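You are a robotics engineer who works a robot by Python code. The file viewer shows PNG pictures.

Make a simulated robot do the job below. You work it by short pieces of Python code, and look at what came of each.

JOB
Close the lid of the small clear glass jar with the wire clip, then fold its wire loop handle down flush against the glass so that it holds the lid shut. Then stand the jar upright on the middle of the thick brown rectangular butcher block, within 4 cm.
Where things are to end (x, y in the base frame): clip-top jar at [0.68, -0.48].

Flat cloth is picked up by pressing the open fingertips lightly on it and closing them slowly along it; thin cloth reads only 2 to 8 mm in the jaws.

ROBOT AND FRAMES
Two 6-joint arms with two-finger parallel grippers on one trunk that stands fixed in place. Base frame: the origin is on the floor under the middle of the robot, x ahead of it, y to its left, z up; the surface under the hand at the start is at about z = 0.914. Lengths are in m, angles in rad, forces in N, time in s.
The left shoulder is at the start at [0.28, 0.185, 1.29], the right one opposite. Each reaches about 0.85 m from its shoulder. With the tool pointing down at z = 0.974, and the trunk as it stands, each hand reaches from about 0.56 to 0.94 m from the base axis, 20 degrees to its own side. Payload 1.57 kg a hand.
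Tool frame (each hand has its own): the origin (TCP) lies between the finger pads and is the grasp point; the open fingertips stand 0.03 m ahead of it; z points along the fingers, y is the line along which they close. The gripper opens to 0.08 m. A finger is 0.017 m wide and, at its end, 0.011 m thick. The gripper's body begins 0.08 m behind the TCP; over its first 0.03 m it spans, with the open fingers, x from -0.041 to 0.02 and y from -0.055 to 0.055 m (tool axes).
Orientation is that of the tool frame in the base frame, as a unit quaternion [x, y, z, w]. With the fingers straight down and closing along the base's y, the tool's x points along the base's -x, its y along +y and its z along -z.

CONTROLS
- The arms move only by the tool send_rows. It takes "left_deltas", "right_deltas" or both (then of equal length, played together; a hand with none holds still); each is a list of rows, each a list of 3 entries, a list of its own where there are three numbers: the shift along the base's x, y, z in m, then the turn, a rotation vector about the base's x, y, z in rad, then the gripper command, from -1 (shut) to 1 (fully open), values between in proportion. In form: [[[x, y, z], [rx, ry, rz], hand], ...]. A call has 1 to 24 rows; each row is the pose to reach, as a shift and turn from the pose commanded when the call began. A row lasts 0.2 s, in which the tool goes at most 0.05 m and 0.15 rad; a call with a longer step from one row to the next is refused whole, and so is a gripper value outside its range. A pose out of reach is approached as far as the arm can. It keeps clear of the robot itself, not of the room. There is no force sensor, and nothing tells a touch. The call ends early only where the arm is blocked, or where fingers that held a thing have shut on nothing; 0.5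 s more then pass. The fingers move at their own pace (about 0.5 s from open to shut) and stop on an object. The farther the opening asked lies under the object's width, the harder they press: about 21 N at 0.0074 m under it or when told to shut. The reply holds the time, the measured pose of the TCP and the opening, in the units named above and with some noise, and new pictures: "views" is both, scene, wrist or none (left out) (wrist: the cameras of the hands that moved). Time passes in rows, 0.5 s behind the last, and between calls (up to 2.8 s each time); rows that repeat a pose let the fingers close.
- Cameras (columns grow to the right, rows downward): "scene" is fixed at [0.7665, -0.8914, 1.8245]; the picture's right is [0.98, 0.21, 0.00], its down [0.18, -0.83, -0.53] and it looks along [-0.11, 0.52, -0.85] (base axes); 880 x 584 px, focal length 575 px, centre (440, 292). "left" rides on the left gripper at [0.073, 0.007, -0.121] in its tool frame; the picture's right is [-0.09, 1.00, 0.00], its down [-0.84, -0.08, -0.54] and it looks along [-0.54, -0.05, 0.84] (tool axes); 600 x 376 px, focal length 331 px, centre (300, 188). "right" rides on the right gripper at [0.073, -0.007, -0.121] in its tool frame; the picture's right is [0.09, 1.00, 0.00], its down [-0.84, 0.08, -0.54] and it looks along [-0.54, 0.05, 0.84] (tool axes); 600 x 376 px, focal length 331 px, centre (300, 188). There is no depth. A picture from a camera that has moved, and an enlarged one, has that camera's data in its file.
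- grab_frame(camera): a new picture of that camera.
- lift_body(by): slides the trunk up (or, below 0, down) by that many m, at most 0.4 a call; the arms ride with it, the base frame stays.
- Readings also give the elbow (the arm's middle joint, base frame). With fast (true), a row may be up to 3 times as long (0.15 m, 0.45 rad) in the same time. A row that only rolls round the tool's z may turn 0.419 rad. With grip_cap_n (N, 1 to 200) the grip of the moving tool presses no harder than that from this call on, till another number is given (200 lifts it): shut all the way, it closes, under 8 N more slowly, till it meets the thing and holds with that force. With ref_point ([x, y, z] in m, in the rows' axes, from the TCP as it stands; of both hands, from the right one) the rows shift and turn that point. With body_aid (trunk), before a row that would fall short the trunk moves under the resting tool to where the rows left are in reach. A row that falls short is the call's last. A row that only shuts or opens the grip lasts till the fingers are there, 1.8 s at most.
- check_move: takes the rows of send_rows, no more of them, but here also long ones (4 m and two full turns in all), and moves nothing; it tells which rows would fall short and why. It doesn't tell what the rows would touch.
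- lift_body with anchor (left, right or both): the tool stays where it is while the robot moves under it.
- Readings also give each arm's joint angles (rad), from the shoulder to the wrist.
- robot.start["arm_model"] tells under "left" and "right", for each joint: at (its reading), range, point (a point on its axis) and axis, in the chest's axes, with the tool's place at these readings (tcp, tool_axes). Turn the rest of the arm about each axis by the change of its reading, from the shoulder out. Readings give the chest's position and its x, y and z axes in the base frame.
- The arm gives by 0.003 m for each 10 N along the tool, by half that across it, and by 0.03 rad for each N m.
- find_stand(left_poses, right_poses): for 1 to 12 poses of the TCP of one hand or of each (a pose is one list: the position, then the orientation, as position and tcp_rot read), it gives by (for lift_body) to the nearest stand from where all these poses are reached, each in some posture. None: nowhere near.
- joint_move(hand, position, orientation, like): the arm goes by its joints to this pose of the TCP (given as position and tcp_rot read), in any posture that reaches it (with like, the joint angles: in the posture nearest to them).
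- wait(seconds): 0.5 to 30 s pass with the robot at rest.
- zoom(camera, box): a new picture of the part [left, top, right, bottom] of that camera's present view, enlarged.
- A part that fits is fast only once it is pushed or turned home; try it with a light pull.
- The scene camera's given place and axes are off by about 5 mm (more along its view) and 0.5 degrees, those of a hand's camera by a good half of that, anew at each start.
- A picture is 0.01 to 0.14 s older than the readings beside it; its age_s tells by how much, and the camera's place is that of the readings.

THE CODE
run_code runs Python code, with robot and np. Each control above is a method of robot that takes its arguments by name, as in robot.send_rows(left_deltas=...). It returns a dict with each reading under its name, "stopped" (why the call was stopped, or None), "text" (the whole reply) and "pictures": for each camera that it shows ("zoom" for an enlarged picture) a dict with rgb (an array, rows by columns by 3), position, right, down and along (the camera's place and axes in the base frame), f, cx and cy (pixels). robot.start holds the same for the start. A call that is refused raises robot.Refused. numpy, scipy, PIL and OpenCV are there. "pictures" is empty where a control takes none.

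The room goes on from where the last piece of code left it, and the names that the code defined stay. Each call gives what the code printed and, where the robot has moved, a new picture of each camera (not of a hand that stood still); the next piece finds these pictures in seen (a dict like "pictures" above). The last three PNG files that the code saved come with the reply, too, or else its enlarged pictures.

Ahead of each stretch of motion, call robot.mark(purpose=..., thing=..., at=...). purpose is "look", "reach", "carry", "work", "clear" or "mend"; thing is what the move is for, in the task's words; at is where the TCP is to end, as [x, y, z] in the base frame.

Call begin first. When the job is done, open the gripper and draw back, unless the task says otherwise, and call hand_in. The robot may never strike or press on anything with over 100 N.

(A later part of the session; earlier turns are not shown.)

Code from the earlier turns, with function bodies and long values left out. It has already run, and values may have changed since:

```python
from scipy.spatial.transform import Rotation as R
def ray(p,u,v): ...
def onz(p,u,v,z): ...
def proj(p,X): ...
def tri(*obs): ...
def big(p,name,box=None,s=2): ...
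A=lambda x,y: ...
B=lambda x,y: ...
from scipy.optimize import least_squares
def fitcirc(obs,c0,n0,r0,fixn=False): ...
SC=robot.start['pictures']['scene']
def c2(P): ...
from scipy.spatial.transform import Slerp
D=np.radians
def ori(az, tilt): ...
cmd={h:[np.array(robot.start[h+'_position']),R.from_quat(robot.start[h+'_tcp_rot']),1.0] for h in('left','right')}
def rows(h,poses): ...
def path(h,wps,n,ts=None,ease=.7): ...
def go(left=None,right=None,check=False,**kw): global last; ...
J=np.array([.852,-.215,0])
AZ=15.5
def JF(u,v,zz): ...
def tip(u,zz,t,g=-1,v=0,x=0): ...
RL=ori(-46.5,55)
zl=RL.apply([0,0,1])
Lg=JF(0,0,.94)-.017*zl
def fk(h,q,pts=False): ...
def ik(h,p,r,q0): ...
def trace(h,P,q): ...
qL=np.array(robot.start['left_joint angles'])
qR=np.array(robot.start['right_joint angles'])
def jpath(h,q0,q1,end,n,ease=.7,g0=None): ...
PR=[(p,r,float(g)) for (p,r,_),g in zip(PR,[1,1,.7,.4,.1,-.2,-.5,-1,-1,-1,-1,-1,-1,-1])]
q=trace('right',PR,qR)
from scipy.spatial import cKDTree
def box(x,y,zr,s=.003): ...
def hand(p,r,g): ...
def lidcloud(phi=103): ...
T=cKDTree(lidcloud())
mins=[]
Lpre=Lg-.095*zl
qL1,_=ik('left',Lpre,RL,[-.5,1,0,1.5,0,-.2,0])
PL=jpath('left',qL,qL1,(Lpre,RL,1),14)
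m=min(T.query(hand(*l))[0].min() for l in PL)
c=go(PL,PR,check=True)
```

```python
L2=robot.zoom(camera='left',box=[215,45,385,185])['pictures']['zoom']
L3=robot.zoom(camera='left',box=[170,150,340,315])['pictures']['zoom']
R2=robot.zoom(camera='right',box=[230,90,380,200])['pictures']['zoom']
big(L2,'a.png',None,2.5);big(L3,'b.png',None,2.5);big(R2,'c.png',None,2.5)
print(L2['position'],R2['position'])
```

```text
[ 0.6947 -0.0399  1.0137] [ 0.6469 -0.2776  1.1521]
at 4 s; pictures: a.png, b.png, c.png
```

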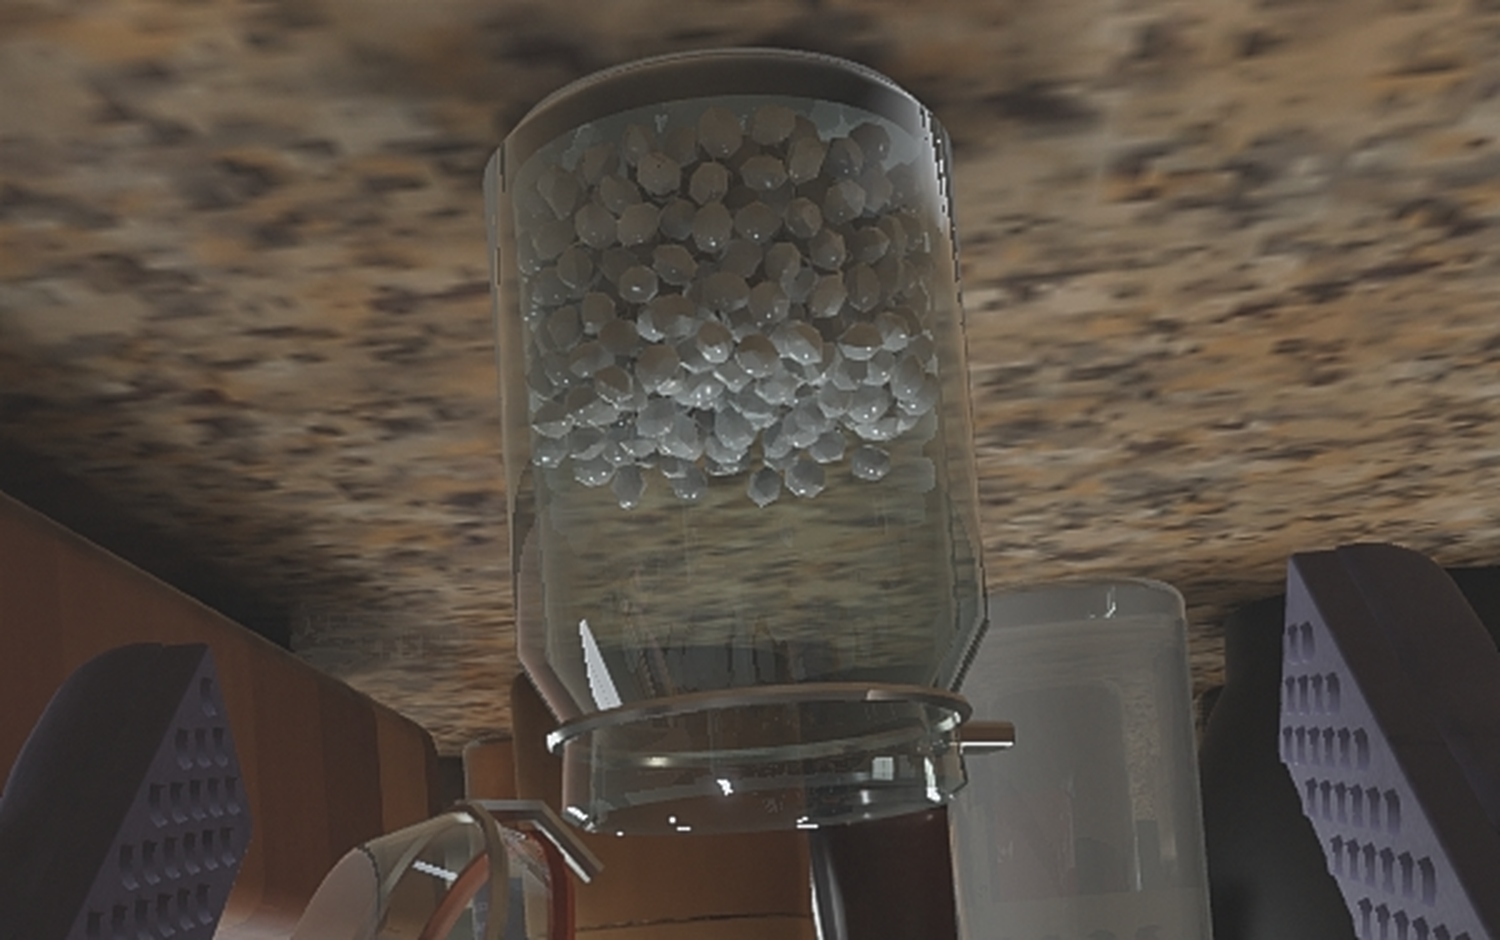

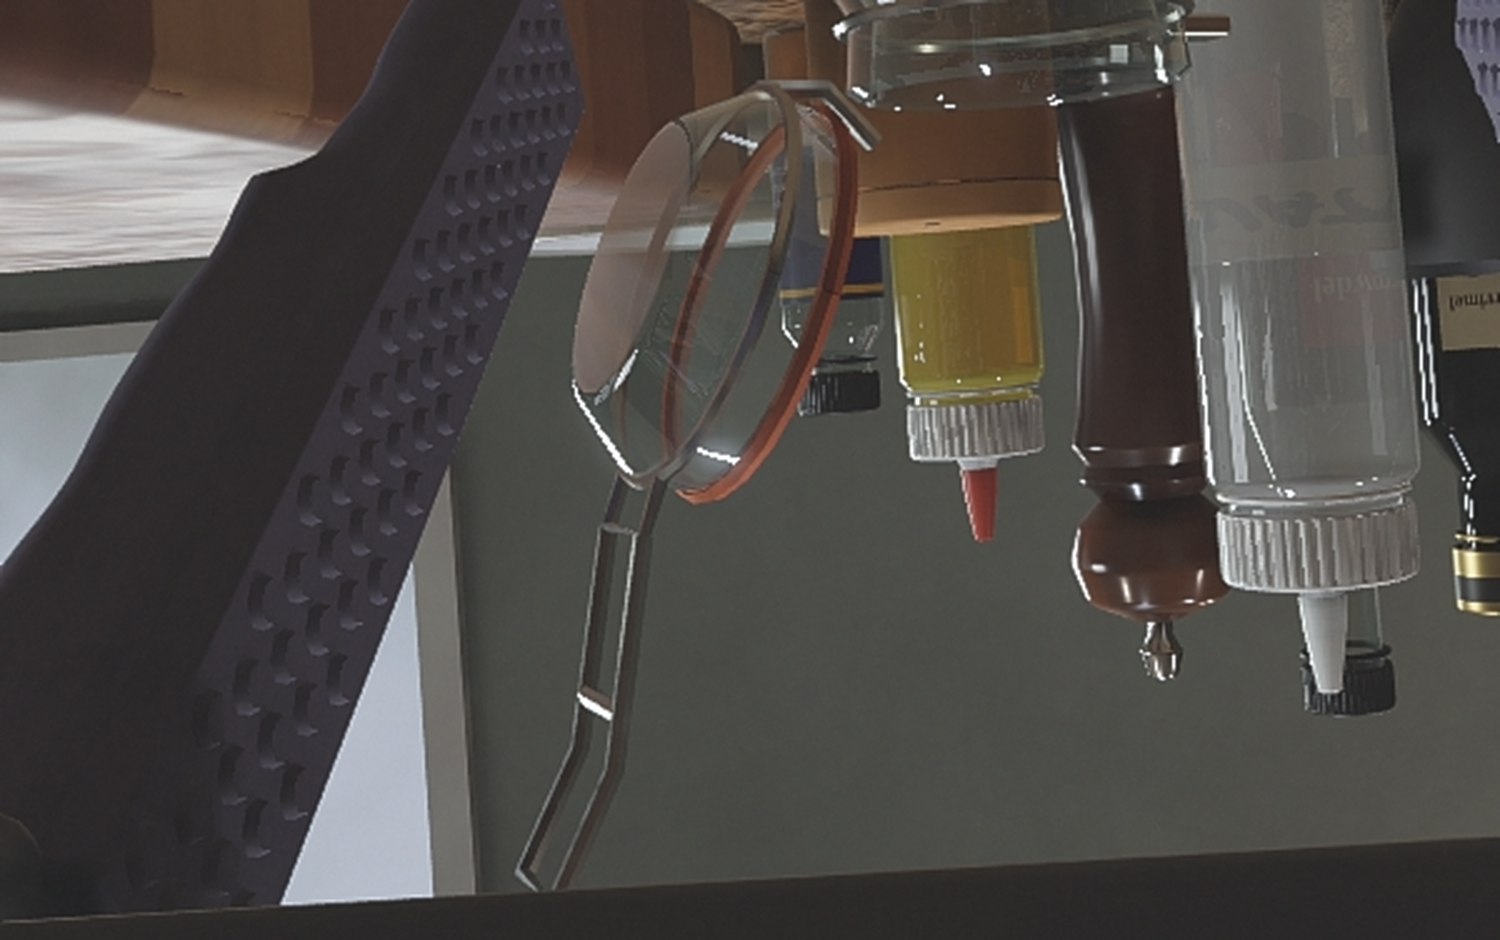

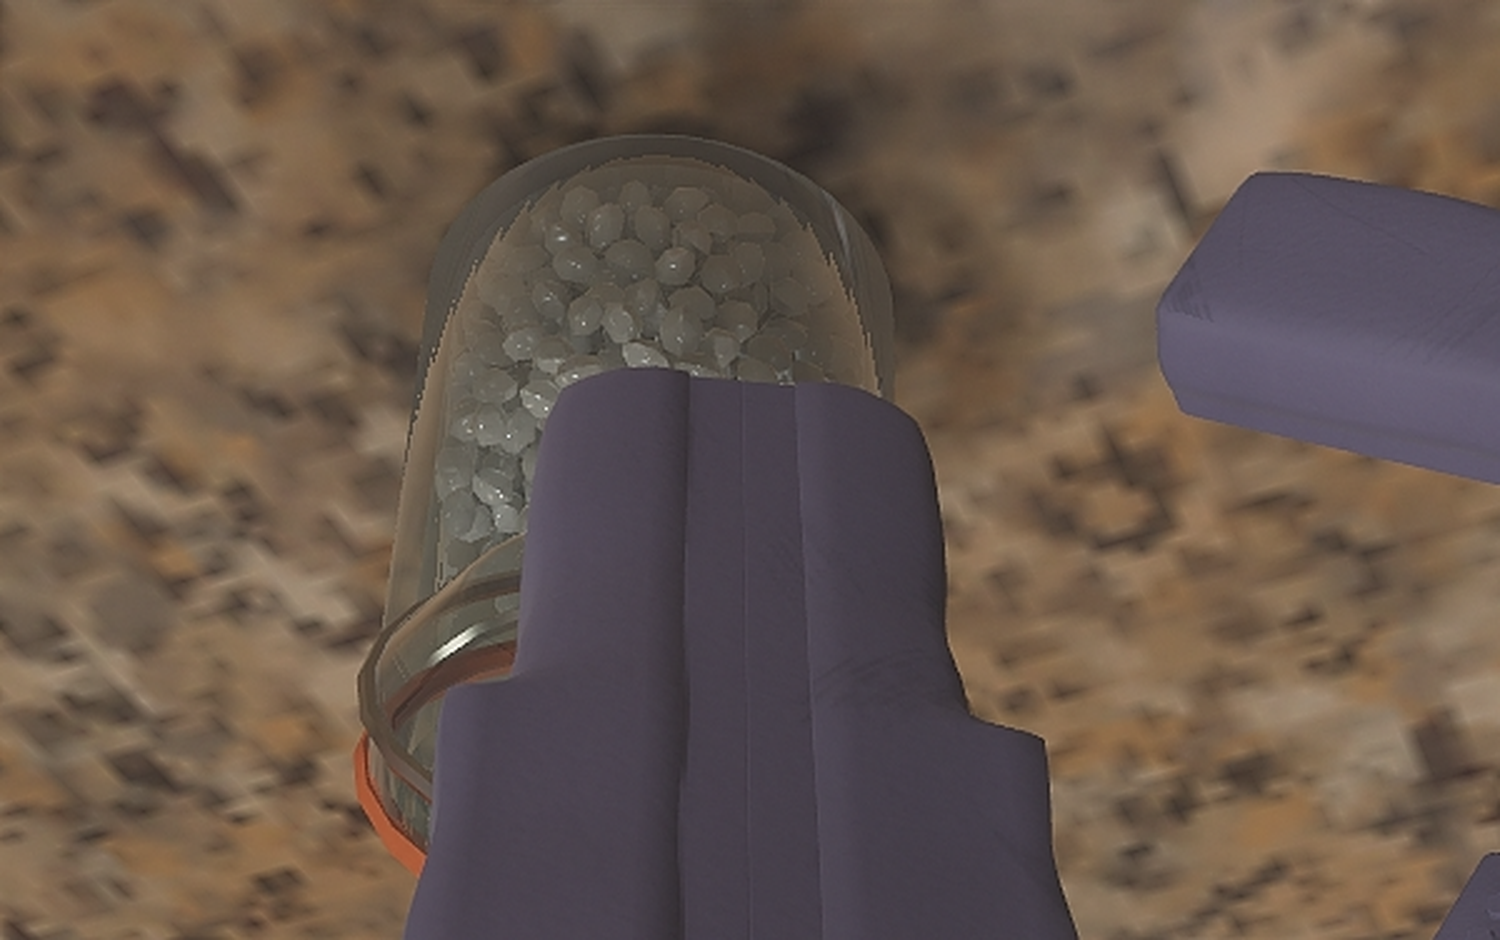

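```python
def meas(h,r=None):
    r=r or last;return np.array(r[h+'_position']),R.from_quat(r[h+'_tcp_rot'])
pl,rl=meas('left');pr,rr=meas('right')
print('R tip',proj(R2,pr+rr.apply([.0085,0,.03]))*2.5,'obs 741 381')
print('L tips',[proj(L2,pl+rl.apply([x,y,.03]))*2.5 for x in(.0085,-.0085) for y in(-.04,.04)],'obs 210 648, 1288 555, 250 830, 1282 755')
print('L tip in R',[proj(R2,pl+rl.apply([x,y,.03]))*2.5 for x in(.0085,-.0085) for y in(-.04,-.051)])
def axisfit(obs):
    def f(x):
        o_=[]
        for p,u,v in obs:
            o,d=ray(p,u/2.5,v/2.5);d=d[:2]/np.linalg.norm(d[:2]);w=x[:2]-o[:2];o_.append(abs(w[0]*d[1]-w[1]*d[0])-x[2])
        return o_
    s=least_squares(f,[J[0],J[1],.025]);return s.x,s.fun*1000
ax,res=axisfit([(L2,490,230),(L2,512,560),(L2,957,220),(L2,982,540),(R2,420,350),(R2,390,570),(R2,893,330),(R2,893,390)]);print(ax,res)
J[:2]=ax[:2]
def toJ(X):
    a=D(AZ);d=X[:2]-J[:2];return np.array([d[0]*np.cos(a)+d[1]*np.sin(a),-d[0]*np.sin(a)+d[1]*np.cos(a),X[2]])
def onv(p,x,y,v=0,s=2.5):
    o,d=ray(p,x/s,y/s);a=toJ(o);b=toJ(o+d)-a;return a+b*(v-a[1])/b[1]
for n,p,x,y,v in [('catch tip bot',L2,1013,722,.003),('catch tip top',L2,1013,752,.003),('neck c',L2,760,727,0),('rim c',L2,765,812,0),('shoulder',L2,752,640,0),('base c',L2,718,145,0),('hinge elbow',L2,540,808,0),('hinge end',L2,595,873,0),('ring at hinge',L2,468,805,0),
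   ('lid top c',L3,634,258,0),('ring c',L3,708,283,0),('gasket c',L3,760,303,0),('ring end',L3,642,478,0),('pivot',L3,628,532,0),('cross',L3,603,707,0),('bend',L3,596,758,0),('tip far',L3,522,872,-.007)]:
    print(n,onv(p,x,y,v))
print(toJ(onz(L2,730/2.5,48/2.5,.914)),toJ(onz(R2,655/2.5,135/2.5,.914)))
print(fitcirc([(L3,x/2.5,y/2.5) for x,y in [(768,88),(793,150),(775,260),(735,370),(685,455),(640,480),(620,400),(655,250),(705,145)]]+[(R2,x/2.5,y/2.5) for x,y in [(515,585),(440,605),(385,645),(365,690),(385,745),(428,790)]],[.80,-.23,1.02],[.94,.25,.22],.022))
```

```text
R tip [720.0556 338.631 ] obs 741 381
L tips [array([207.3551, 637.8638]), array([1286.1552,  542.4165]), array([256.1261, 835.0764]), array([1278.1898,  749.3647])] obs 210 648, 1288 555, 250 830, 1282 755
L tip in R [array([1255.7172,  246.387 ]), array([1219.0434,  141.8993]), array([1146.8104,  403.9474]), array([1105.0607,  302.8369])]
[ 0.8491 -0.2149  0.0251] [-0.5355 -0.1859 -0.179  -0.4298  0.2198  0.4038  0.4142  0.2924]
catch tip bot [0.0292 0.003  0.9798]
catch tip top [0.0288 0.003  0.9831]
neck c [-0.0003  0.      0.9796]
rim c [-0.0005  0.      0.9886]
shoulder [-0.0004  0.      0.9703]
base c [0.0004 0.     0.9168]
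hinge elbow [-0.0255  0.      0.9875]
hinge end [-0.0201  0.      0.9943]
ring at hinge [-0.033  0.     0.987]
lid top c [-0.0502  0.      1.0062]
ring c [-0.0418  0.      1.0096]
gasket c [-0.0358  0.      1.0124]
ring end [-0.0511  0.      1.0308]
pivot [-0.0531  0.      1.0366]
cross [-0.0572  0.      1.0553]
bend [-0.0584  0.      1.0606]
tip far [-0.0659 -0.007   1.0732]
[-0.0051  0.0157  0.914 ] [-0.0201 -0.0021  0.914 ]
(array([ 0.8077, -0.2255,  1.0099,  0.0234]), array([0.8988, 0.2287, 0.3664]), np.float64(0.959944846331952))
at 4 s; pictures: none, as the robot has not moved
```

```python
J[:2]=[.8505,-.2165];AZ=15.0
H=np.array([-.0255,.9883])
def rot2(a):a=D(a);return np.array([[np.cos(a),-np.sin(a)],[np.sin(a),np.cos(a)]])
def lidcloud(phi=112):
    P=box((-.024,.024),(-.024,.024),(.988,1.005),.002);P=P[np.hypot(P[:,0],P[:,1])<=np.interp(P[:,2],[.997,1.005],[.0245,.017])]
    P=np.vstack([P,box((.023,.069),(-.008,.008),(.99,.997),.002)])
    Q=(P[:,[0,2]]-H)@rot2(phi).T+H
    return np.array([JF(*q) for q in zip(Q[:,0],P[:,1],Q[:,1])])
T=cKDTree(lidcloud())
Lg=JF(0,0,.939)-.014*zl
PL=path('left',[(Lg,RL,.8)],6,ease=1)
PL+= [(Lg,RL,.4),(Lg,RL,-1)]
m=np.array([[T.query(hand(*l))[0].min(),cKDTree(hand(*l)).query(hand(*cmd['right']))[0].min(),hand(*l)[:,2].min()] for l in PL[:-1]]);print(m)
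if m[:,:2].min()>.007:
    robot.mark(purpose='reach',thing='clip-top jar',at=[float(a) for a in Lg])
    go(PL)
```

```text
[[0.0223 0.0448 0.9758]
 [0.018  0.0426 0.9652]
 [0.0181 0.043  0.9515]
 [0.0158 0.0411 0.9377]
 [0.0158 0.0362 0.9271]
 [0.0154 0.0363 0.9229]
 [0.0146 0.0409 0.9229]]
left pos [0.8402, -0.2078, 0.9456] err mm [-2.4059  0.3813 -1.4301] rot err [ 0.0022 -0.0004 -0.0029] gap 0.0501
right pos [0.7495, -0.242, 1.0631] err mm [-1.0677  1.1297 -0.0908] rot err [ 0.0038  0.0027 -0.0049] gap 0.0
t 6.3 stopped None
at 6 s; pictures: scene, left
```

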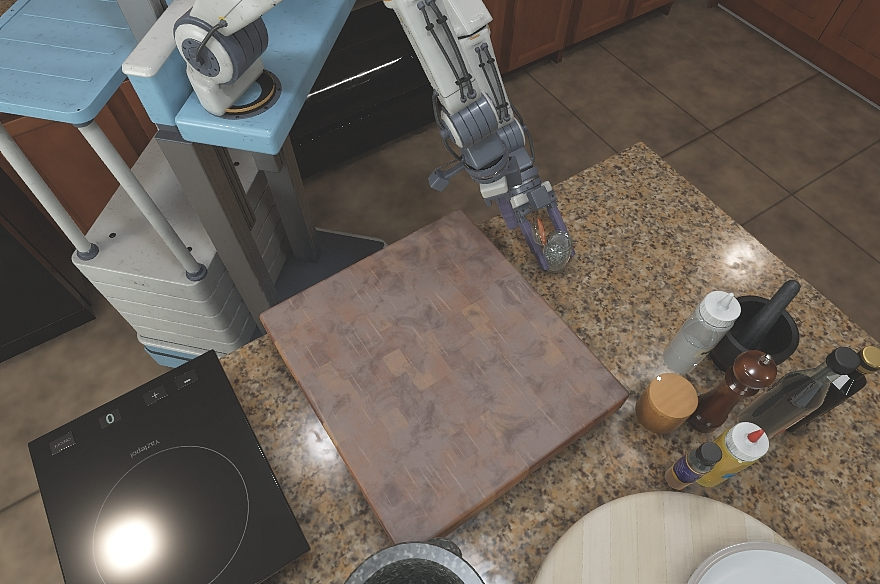

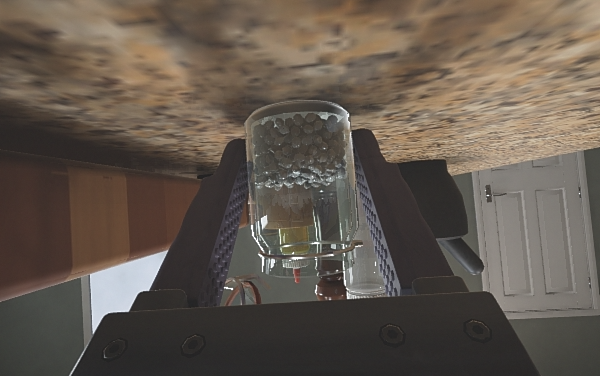

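```python
L4=robot.zoom(camera='left',box=[200,90,400,315])['pictures']['zoom']
R4=robot.zoom(camera='right',box=[230,90,380,200])['pictures']['zoom']
S4=robot.zoom(camera='scene',box=[520,200,590,280])['pictures']['zoom']
big(L4,'a.png',None,2.5);big(S4,'b.png',(200,0,700,584),2.5);big(R4,'c.png',None,2.5)
```

```text
at 6 s; pictures: a.png, b.png, c.png
```

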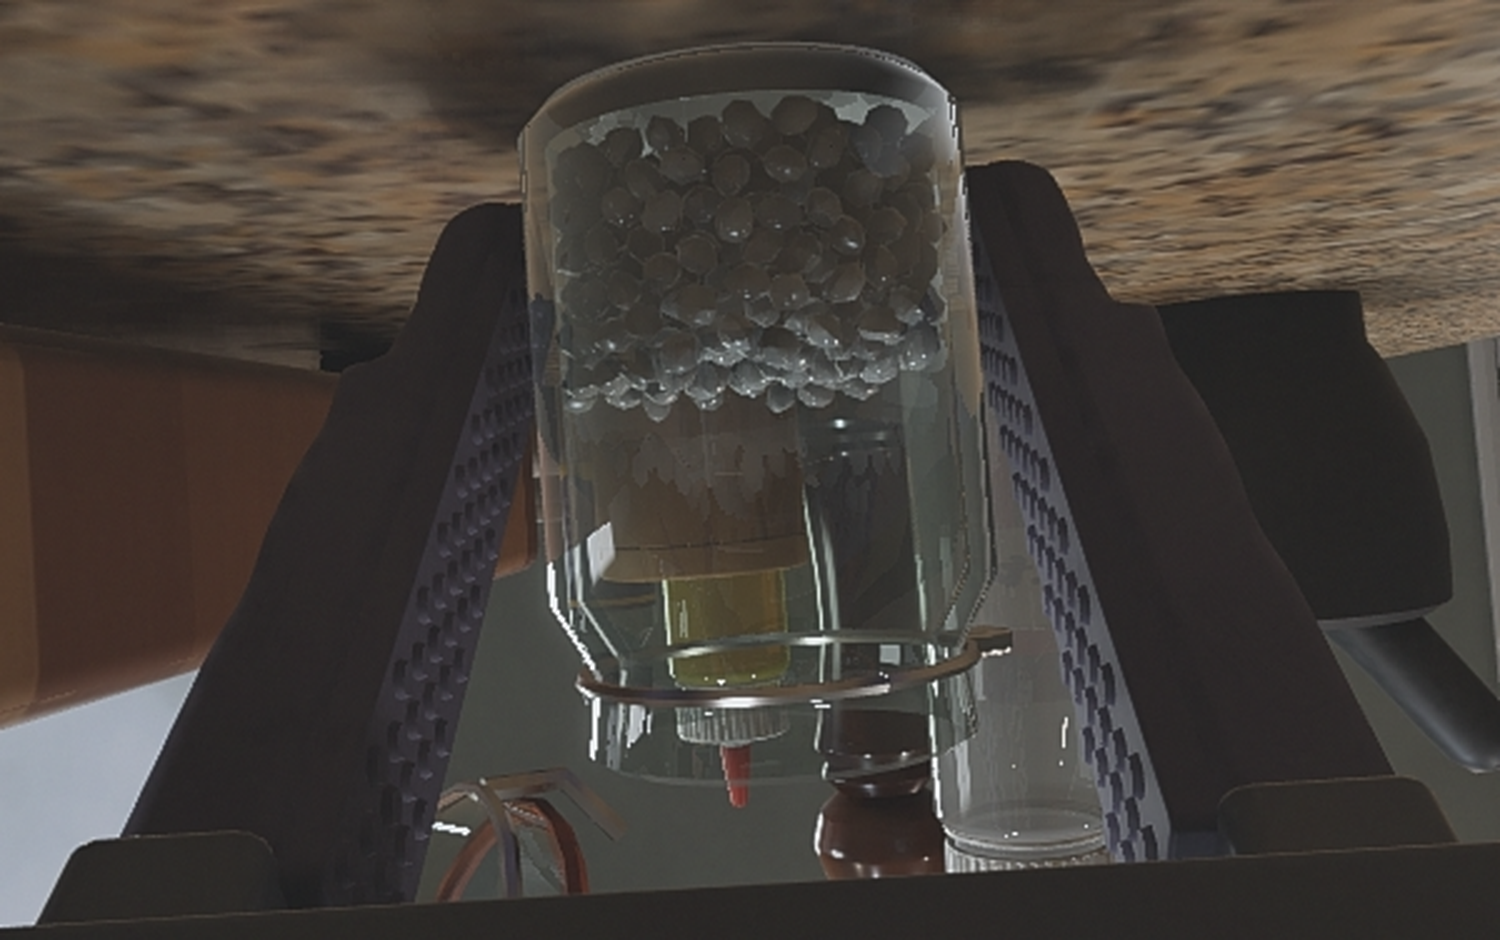

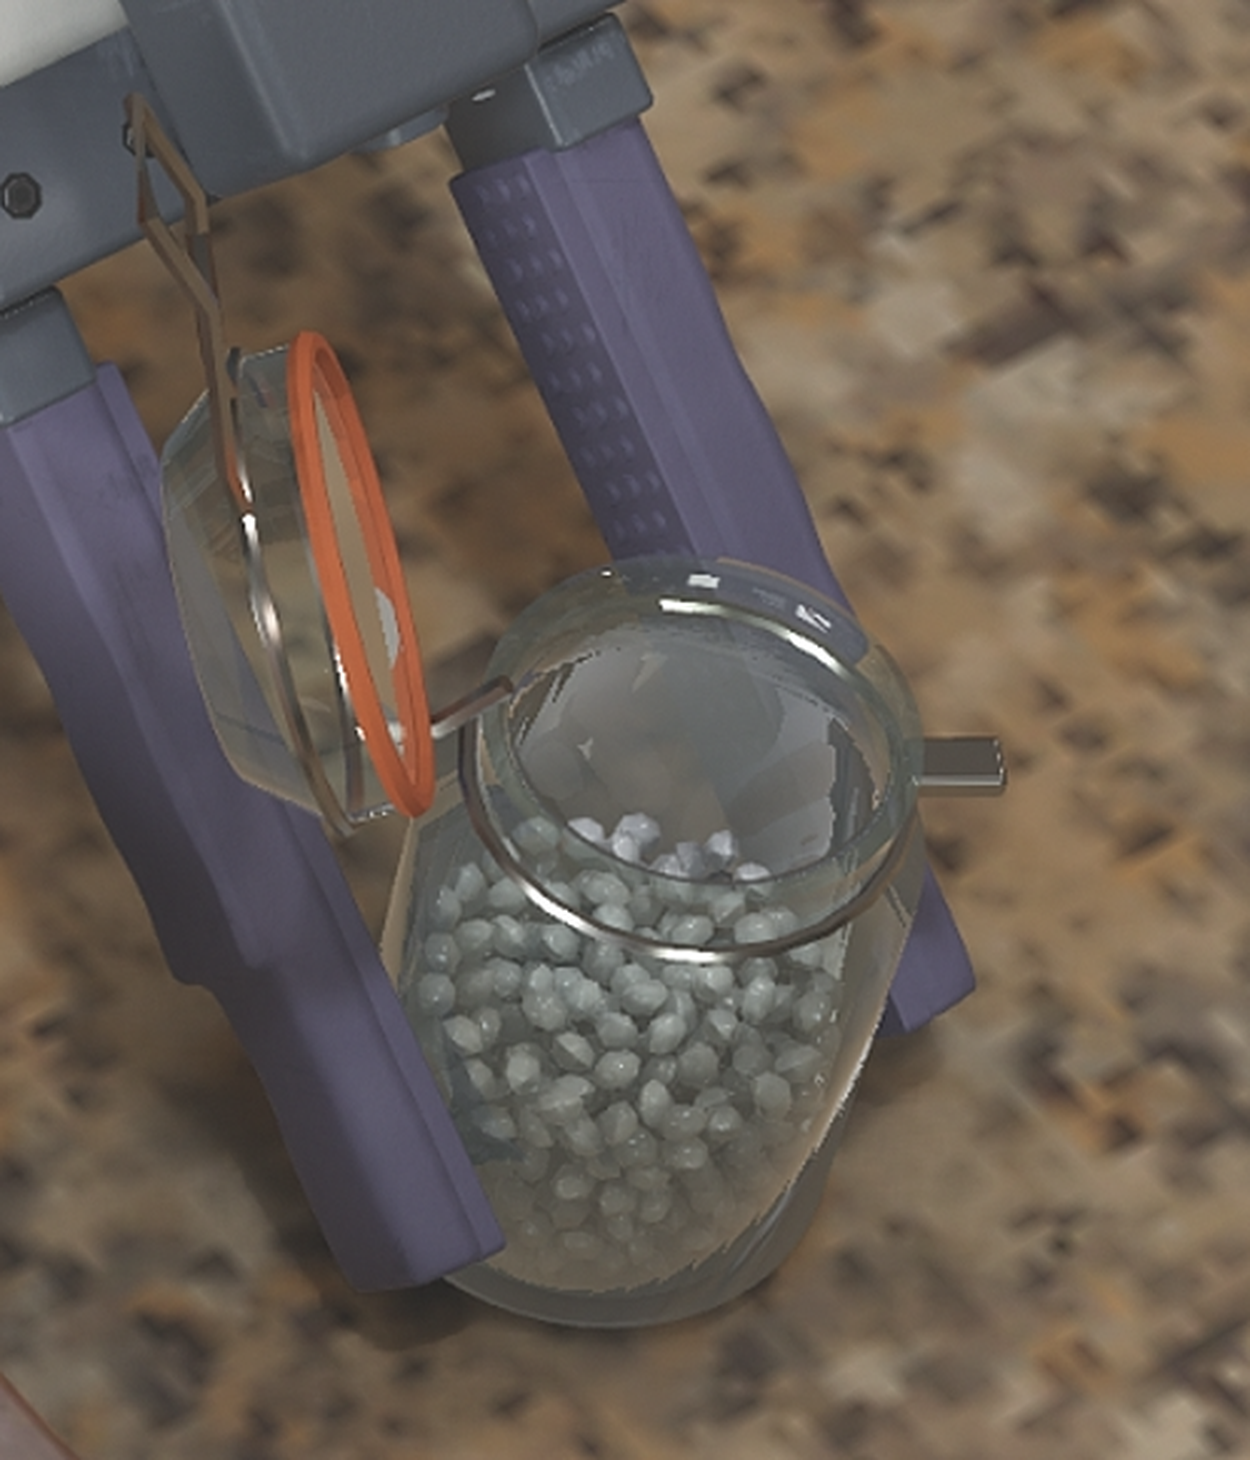

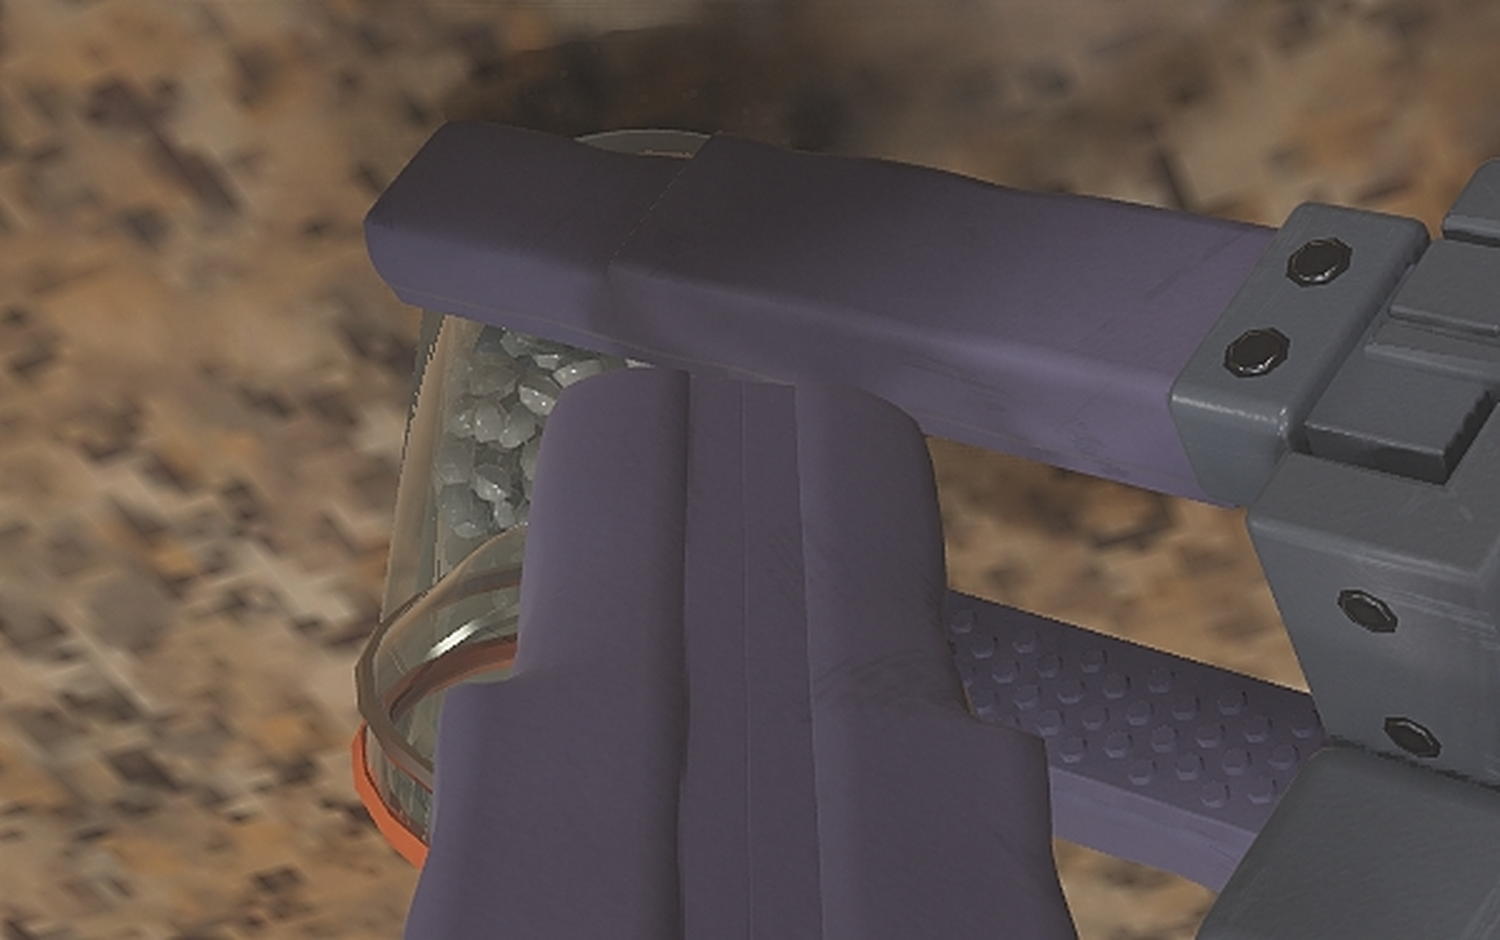

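```python
J[:2]=[.8500,-.2168]
def lidpose(phi,dz=0):
    q=rot2(phi)@(np.array([.009,1.005+dz])-H)+H
    return tip(q[0],q[1],24*min(phi,112)/112,x=-.0085)
W=[lidpose(a) for a in(114,100,85,70,55,40,25,12,0)]
d=np.r_[0,np.cumsum(np.linalg.norm(np.diff([p+r.apply([0,0,.03]) for p,r,_ in [cmd['right']]+W],axis=0),axis=1)*np.r_[.7,np.ones(8)])]
PR=path('right',W,15,ts=d/d[-1],ease=.5)
TL=cKDTree(hand(*meas('left'),.25))
m=np.array([TL.query(hand(*p))[0].min() for p in PR]);print(m)
print(np.array([toJ(p+r.apply([-.0085,0,.03])) for p,r,_ in PR]))
c=go(None,PR,check=True)
if m.min()>.008 and c['text'].startswith('every'):
    robot.mark(purpose='work',thing='lid of the clip-top jar',at=[float(a) for a in PR[-1][0]])
    go(None,PR)
    L5=robot.zoom(camera='left',box=[230,190,430,315])['pictures']['zoom']
    S5=robot.zoom(camera='scene',box=[520,200,610,280])['pictures']['zoom']
    big(L5,'a.png',None,2.5);big(S5,'b.png',(150,0,800,584),2)
```

```text
[0.0371 0.0317 0.0287 0.0276 0.0253 0.0242 0.0242 0.0242 0.026  0.0296
 0.0329 0.0358 0.038  0.0397 0.0408]
[[-0.0793  0.0004  1.0303]
 [-0.0731  0.0002  1.0228]
 [-0.0663  0.0001  1.0169]
 [-0.0593  0.      1.0136]
 [-0.0525 -0.      1.0141]
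 [-0.0467  0.      1.0202]
 [-0.0392  0.      1.0241]
 [-0.0309  0.      1.0263]
 [-0.0224  0.      1.0263]
 [-0.0142 -0.      1.025 ]
 [-0.007  -0.      1.0219]
 [-0.0009 -0.      1.0177]
 [ 0.0037  0.      1.0131]
 [ 0.0069 -0.      1.0087]
 [ 0.009  -0.      1.005 ]]
every row is in reach
left pos [0.8401, -0.2077, 0.9456] err mm [-2.5059  0.4813 -1.4301] rot err [ 0.0022 -0.0004 -0.0029] gap 0.0501
right pos [0.8493, -0.2151, 1.0335] err mm [-1.183   1.5706 -1.5   ] rot err [0.004  0.0005 0.0011] gap 0.0
t 10.0 stopped None
at 10 s; pictures: scene, right, a.png, b.png
```

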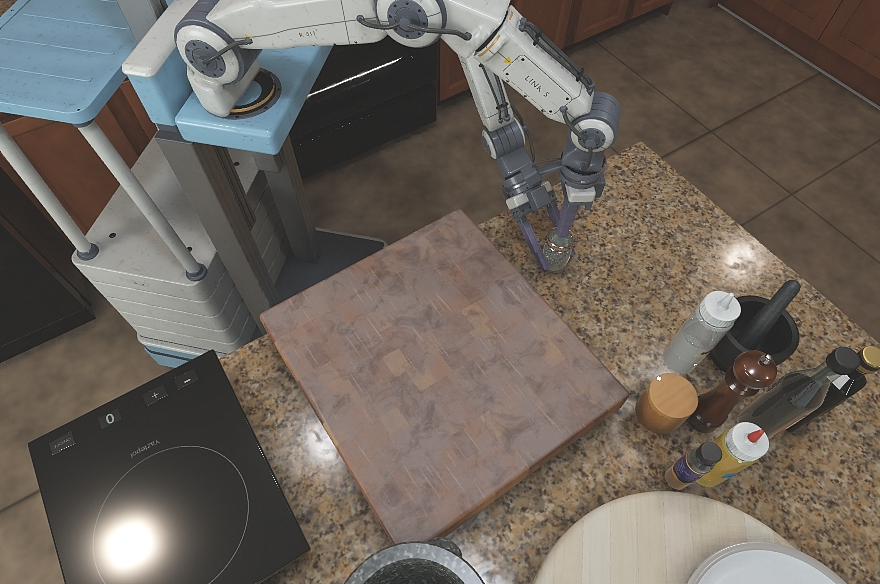

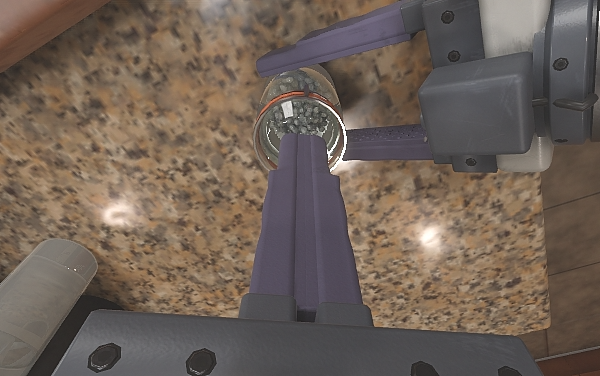

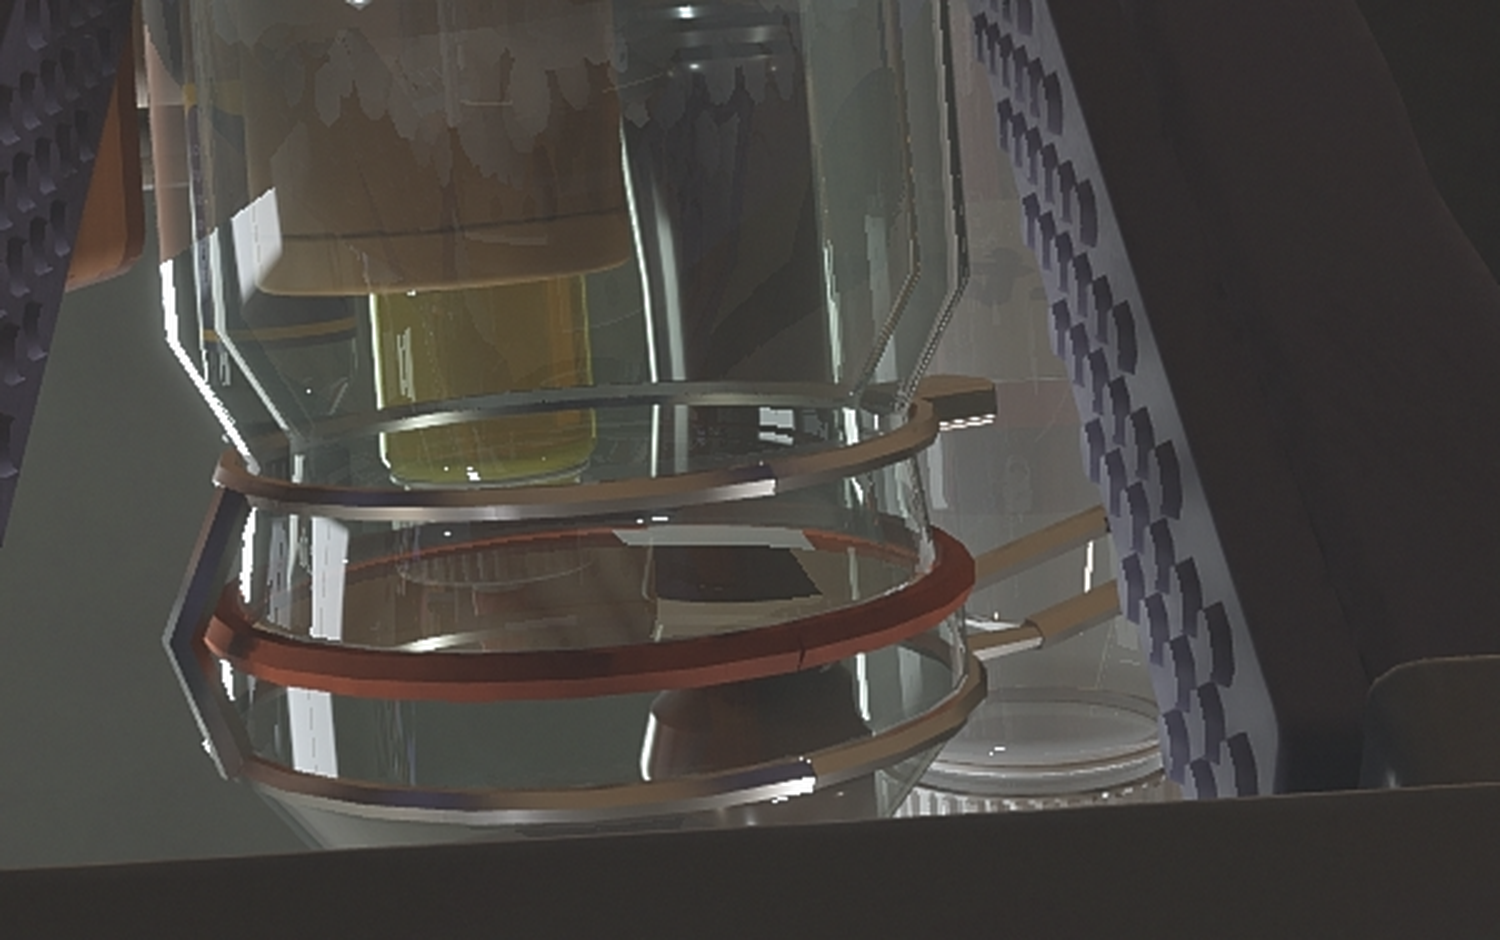

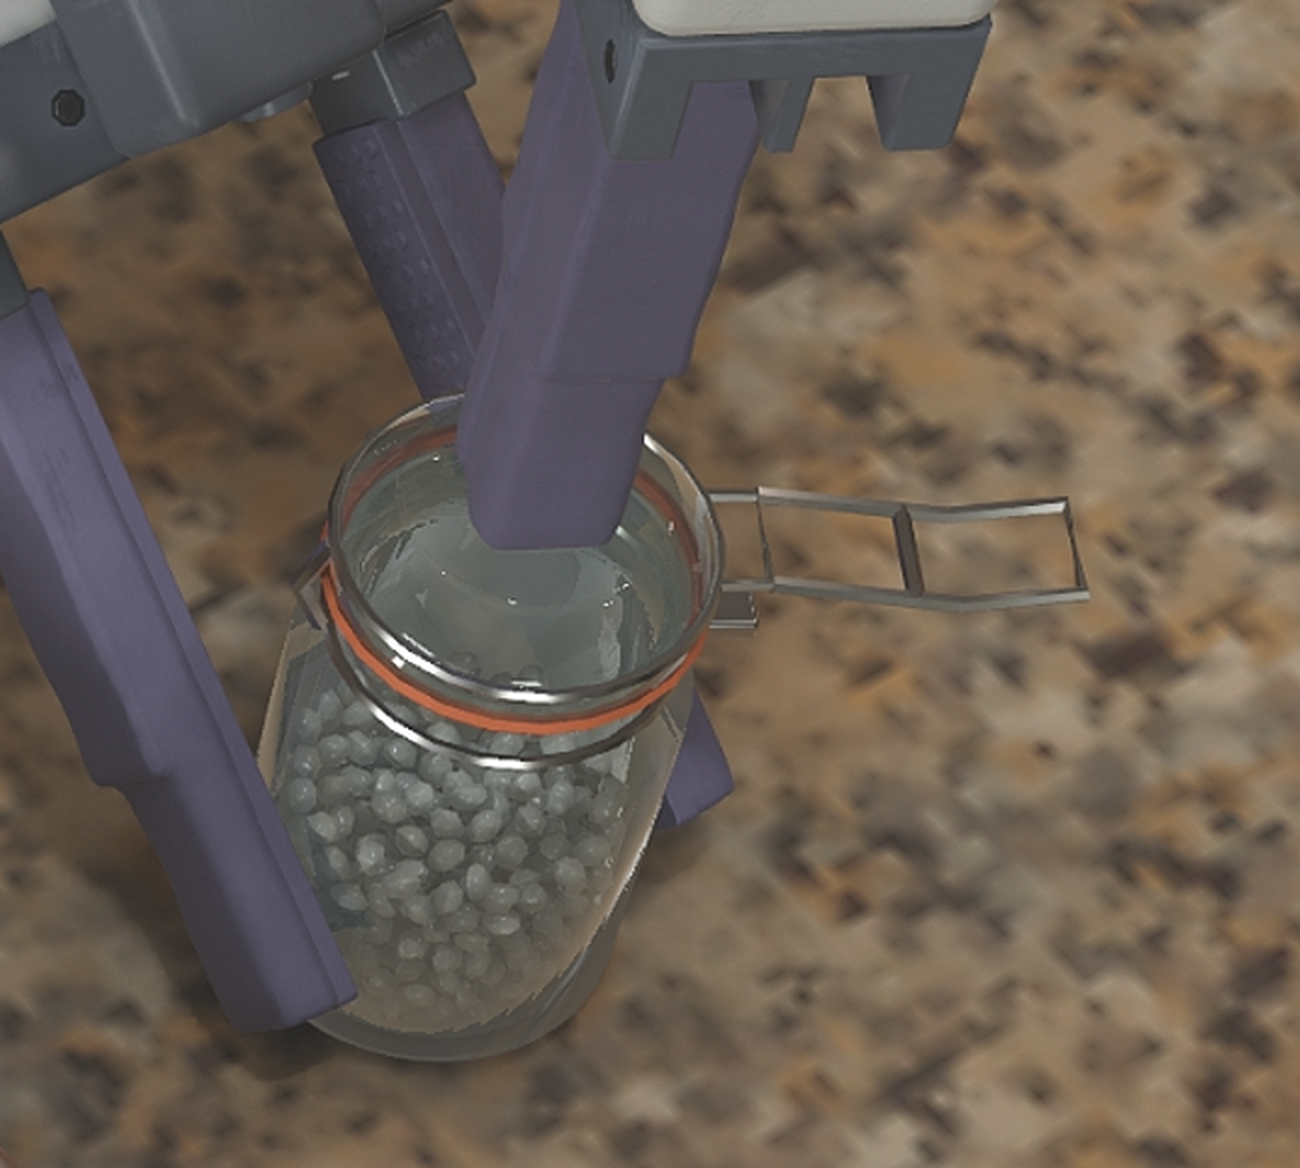

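```python
for n,x,y,v in [('pivot near',1035,632,.007),('catch',995,400,.003),('hinge',180,638,0),('neck c',577,448,0),('lidring c',603,722,0)]:
    print(n,onv(L5,x,y,v))
for t in(-4,-8,-13):
    go(None,[tip(.06,1.01,0,x=.0085),tip(.028,.954,t,x=.0085)],check=True)
Jold=J.copy();J[:2]=[.790,-.197]
go(None,[tip(.06,1.01,-3,x=.0085),tip(.055,.972,-6,x=.0085),tip(.042,.958,-10,x=.0085),tip(.028,.954,-14,x=.0085)],check=True)
Jnew=J.copy();J[:]=Jold
print(last['chest position'],last['right_joint angles'],last['left_joint angles'])
```

```text
pivot near [0.0294 0.007  0.9927]
catch [0.0307 0.003  0.9782]
hinge [-0.0252  0.      0.9852]
neck c [0.0011 0.     0.9778]
lidring c [0.0014 0.     0.9948]
right hand would fall short: row 1, 2 (row 1: the arm is stretched; short by 0.013 m and 0.0 rad; the last pose is in reach with the trunk moved by -0.05 m; with body_aid the robot looks for a place from which the rows are in reach)
right hand would fall short: row 1, 2 (row 1: the arm is stretched; short by 0.013 m and 0.0 rad; no clear posture reaches the last pose from here; it does with the tool turned by [0.14, -0.506, 0.0] rad about the base axes; with body_aid the robot looks for a place from which the rows are in reach)
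right hand would fall short: row 1, 2 (row 1: the arm is stretched; short by 0.013 m and 0.0 rad; no clear posture reaches the last pose from here; it does with the tool turned by [0.14, -0.506, 0.0] rad about the base axes; with body_aid the robot looks for a place from which the rows are in reach)
every row is in reach
[0.2808, -0.0004, 1.2894] [0.056, 1.126, 0.0, 1.065, 0.003, 0.953, -0.319] [-0.538, 1.4, 0.0, 1.223, -0.508, -0.473, 0.297]
at 10 s; pictures: scene
```

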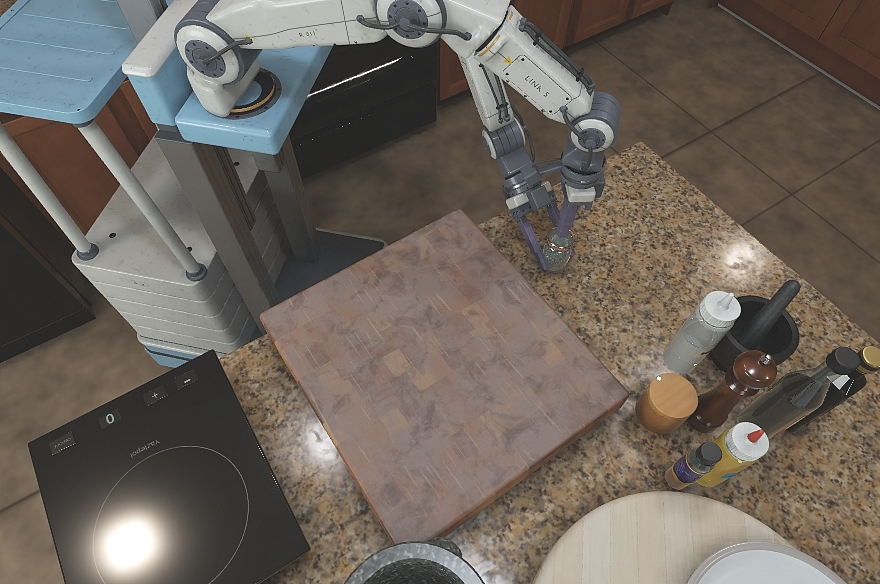

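```python
sh=Jnew-Jold;J[:]=Jnew
BIAS=np.array([.0012,-.0015,.0015])
def tipb(*a,**k):
    p,r,g=tip(*a,**k);return(p+BIAS,r,g)
L0=cmd['left'][0].copy()
s=np.array([0,.06,.28,.58,.84,.98,1]);up=np.array([0,.003,.005,.005,.004,.0015,0])
PL=[(L0+sh*a+[0,0,b],RL,-1) for a,b in zip(s,up)]
e=tipb(.058,1.012,-3,x=.0085);p0,r0,_=cmd['right']
sl=Slerp([0,1],R.concatenate([r0,e[1]]))
PR=[(p0+(e[0]-p0)*a+[0,0,b],sl(a),-1) for a,b in zip([0,.1,.32,.6,.84,.97,1],[.008,.016,.018,.015,.010,.004,0])]
nb=np.array([.686,.727,0]);cb=np.array([.650,-.162,0])
for l,r_ in zip(PL,PR):
    h=hand(l[0],l[1],.25);print(round(((h[h[:,2]<.97]-cb)@nb).min(),3),round(cKDTree(h).query(hand(*r_))[0].min(),3))
c=go(PL,PR,check=True)
if c['text'].startswith('every'):
    robot.mark(purpose='reach',thing='wire loop handle',at=[float(a) for a in PR[-1][0]])
    go(PL,PR)
    L6=robot.zoom(camera='left',box=[230,190,430,315])['pictures']['zoom']
    uv=proj(SC,JF(.02,0,.98));S6=robot.zoom(camera='scene',box=[uv[0]-50,uv[1]-40,uv[0]+50,uv[1]+40])['pictures']['zoom']
    R6=robot.zoom(camera='right',box=[200,20,400,180])['pictures']['zoom']
    big(L6,'a.png',None,2.5);big(S6,'b.png',(150,0,800,584),2);big(R6,'c.png',None,2.5)
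```

```text
0.059 0.039
0.057 0.04
0.051 0.048
0.043 0.058
0.036 0.062
0.033 0.064
0.032 0.063
every row is in reach
left pos [0.7837, -0.1891, 0.9465] err mm [ 1.0941 -0.7187 -0.5301] rot err [ 0.0045  0.0005 -0.0024] gap 0.0501
right pos [0.8551, -0.1789, 1.0414] err mm [-1.8394  1.9852 -1.614 ] rot err [ 0.0051 -0.0012  0.0009] gap 0.0
t 11.7 stopped None
at 12 s; pictures: scene, right, left, a.png, b.png, c.png
```

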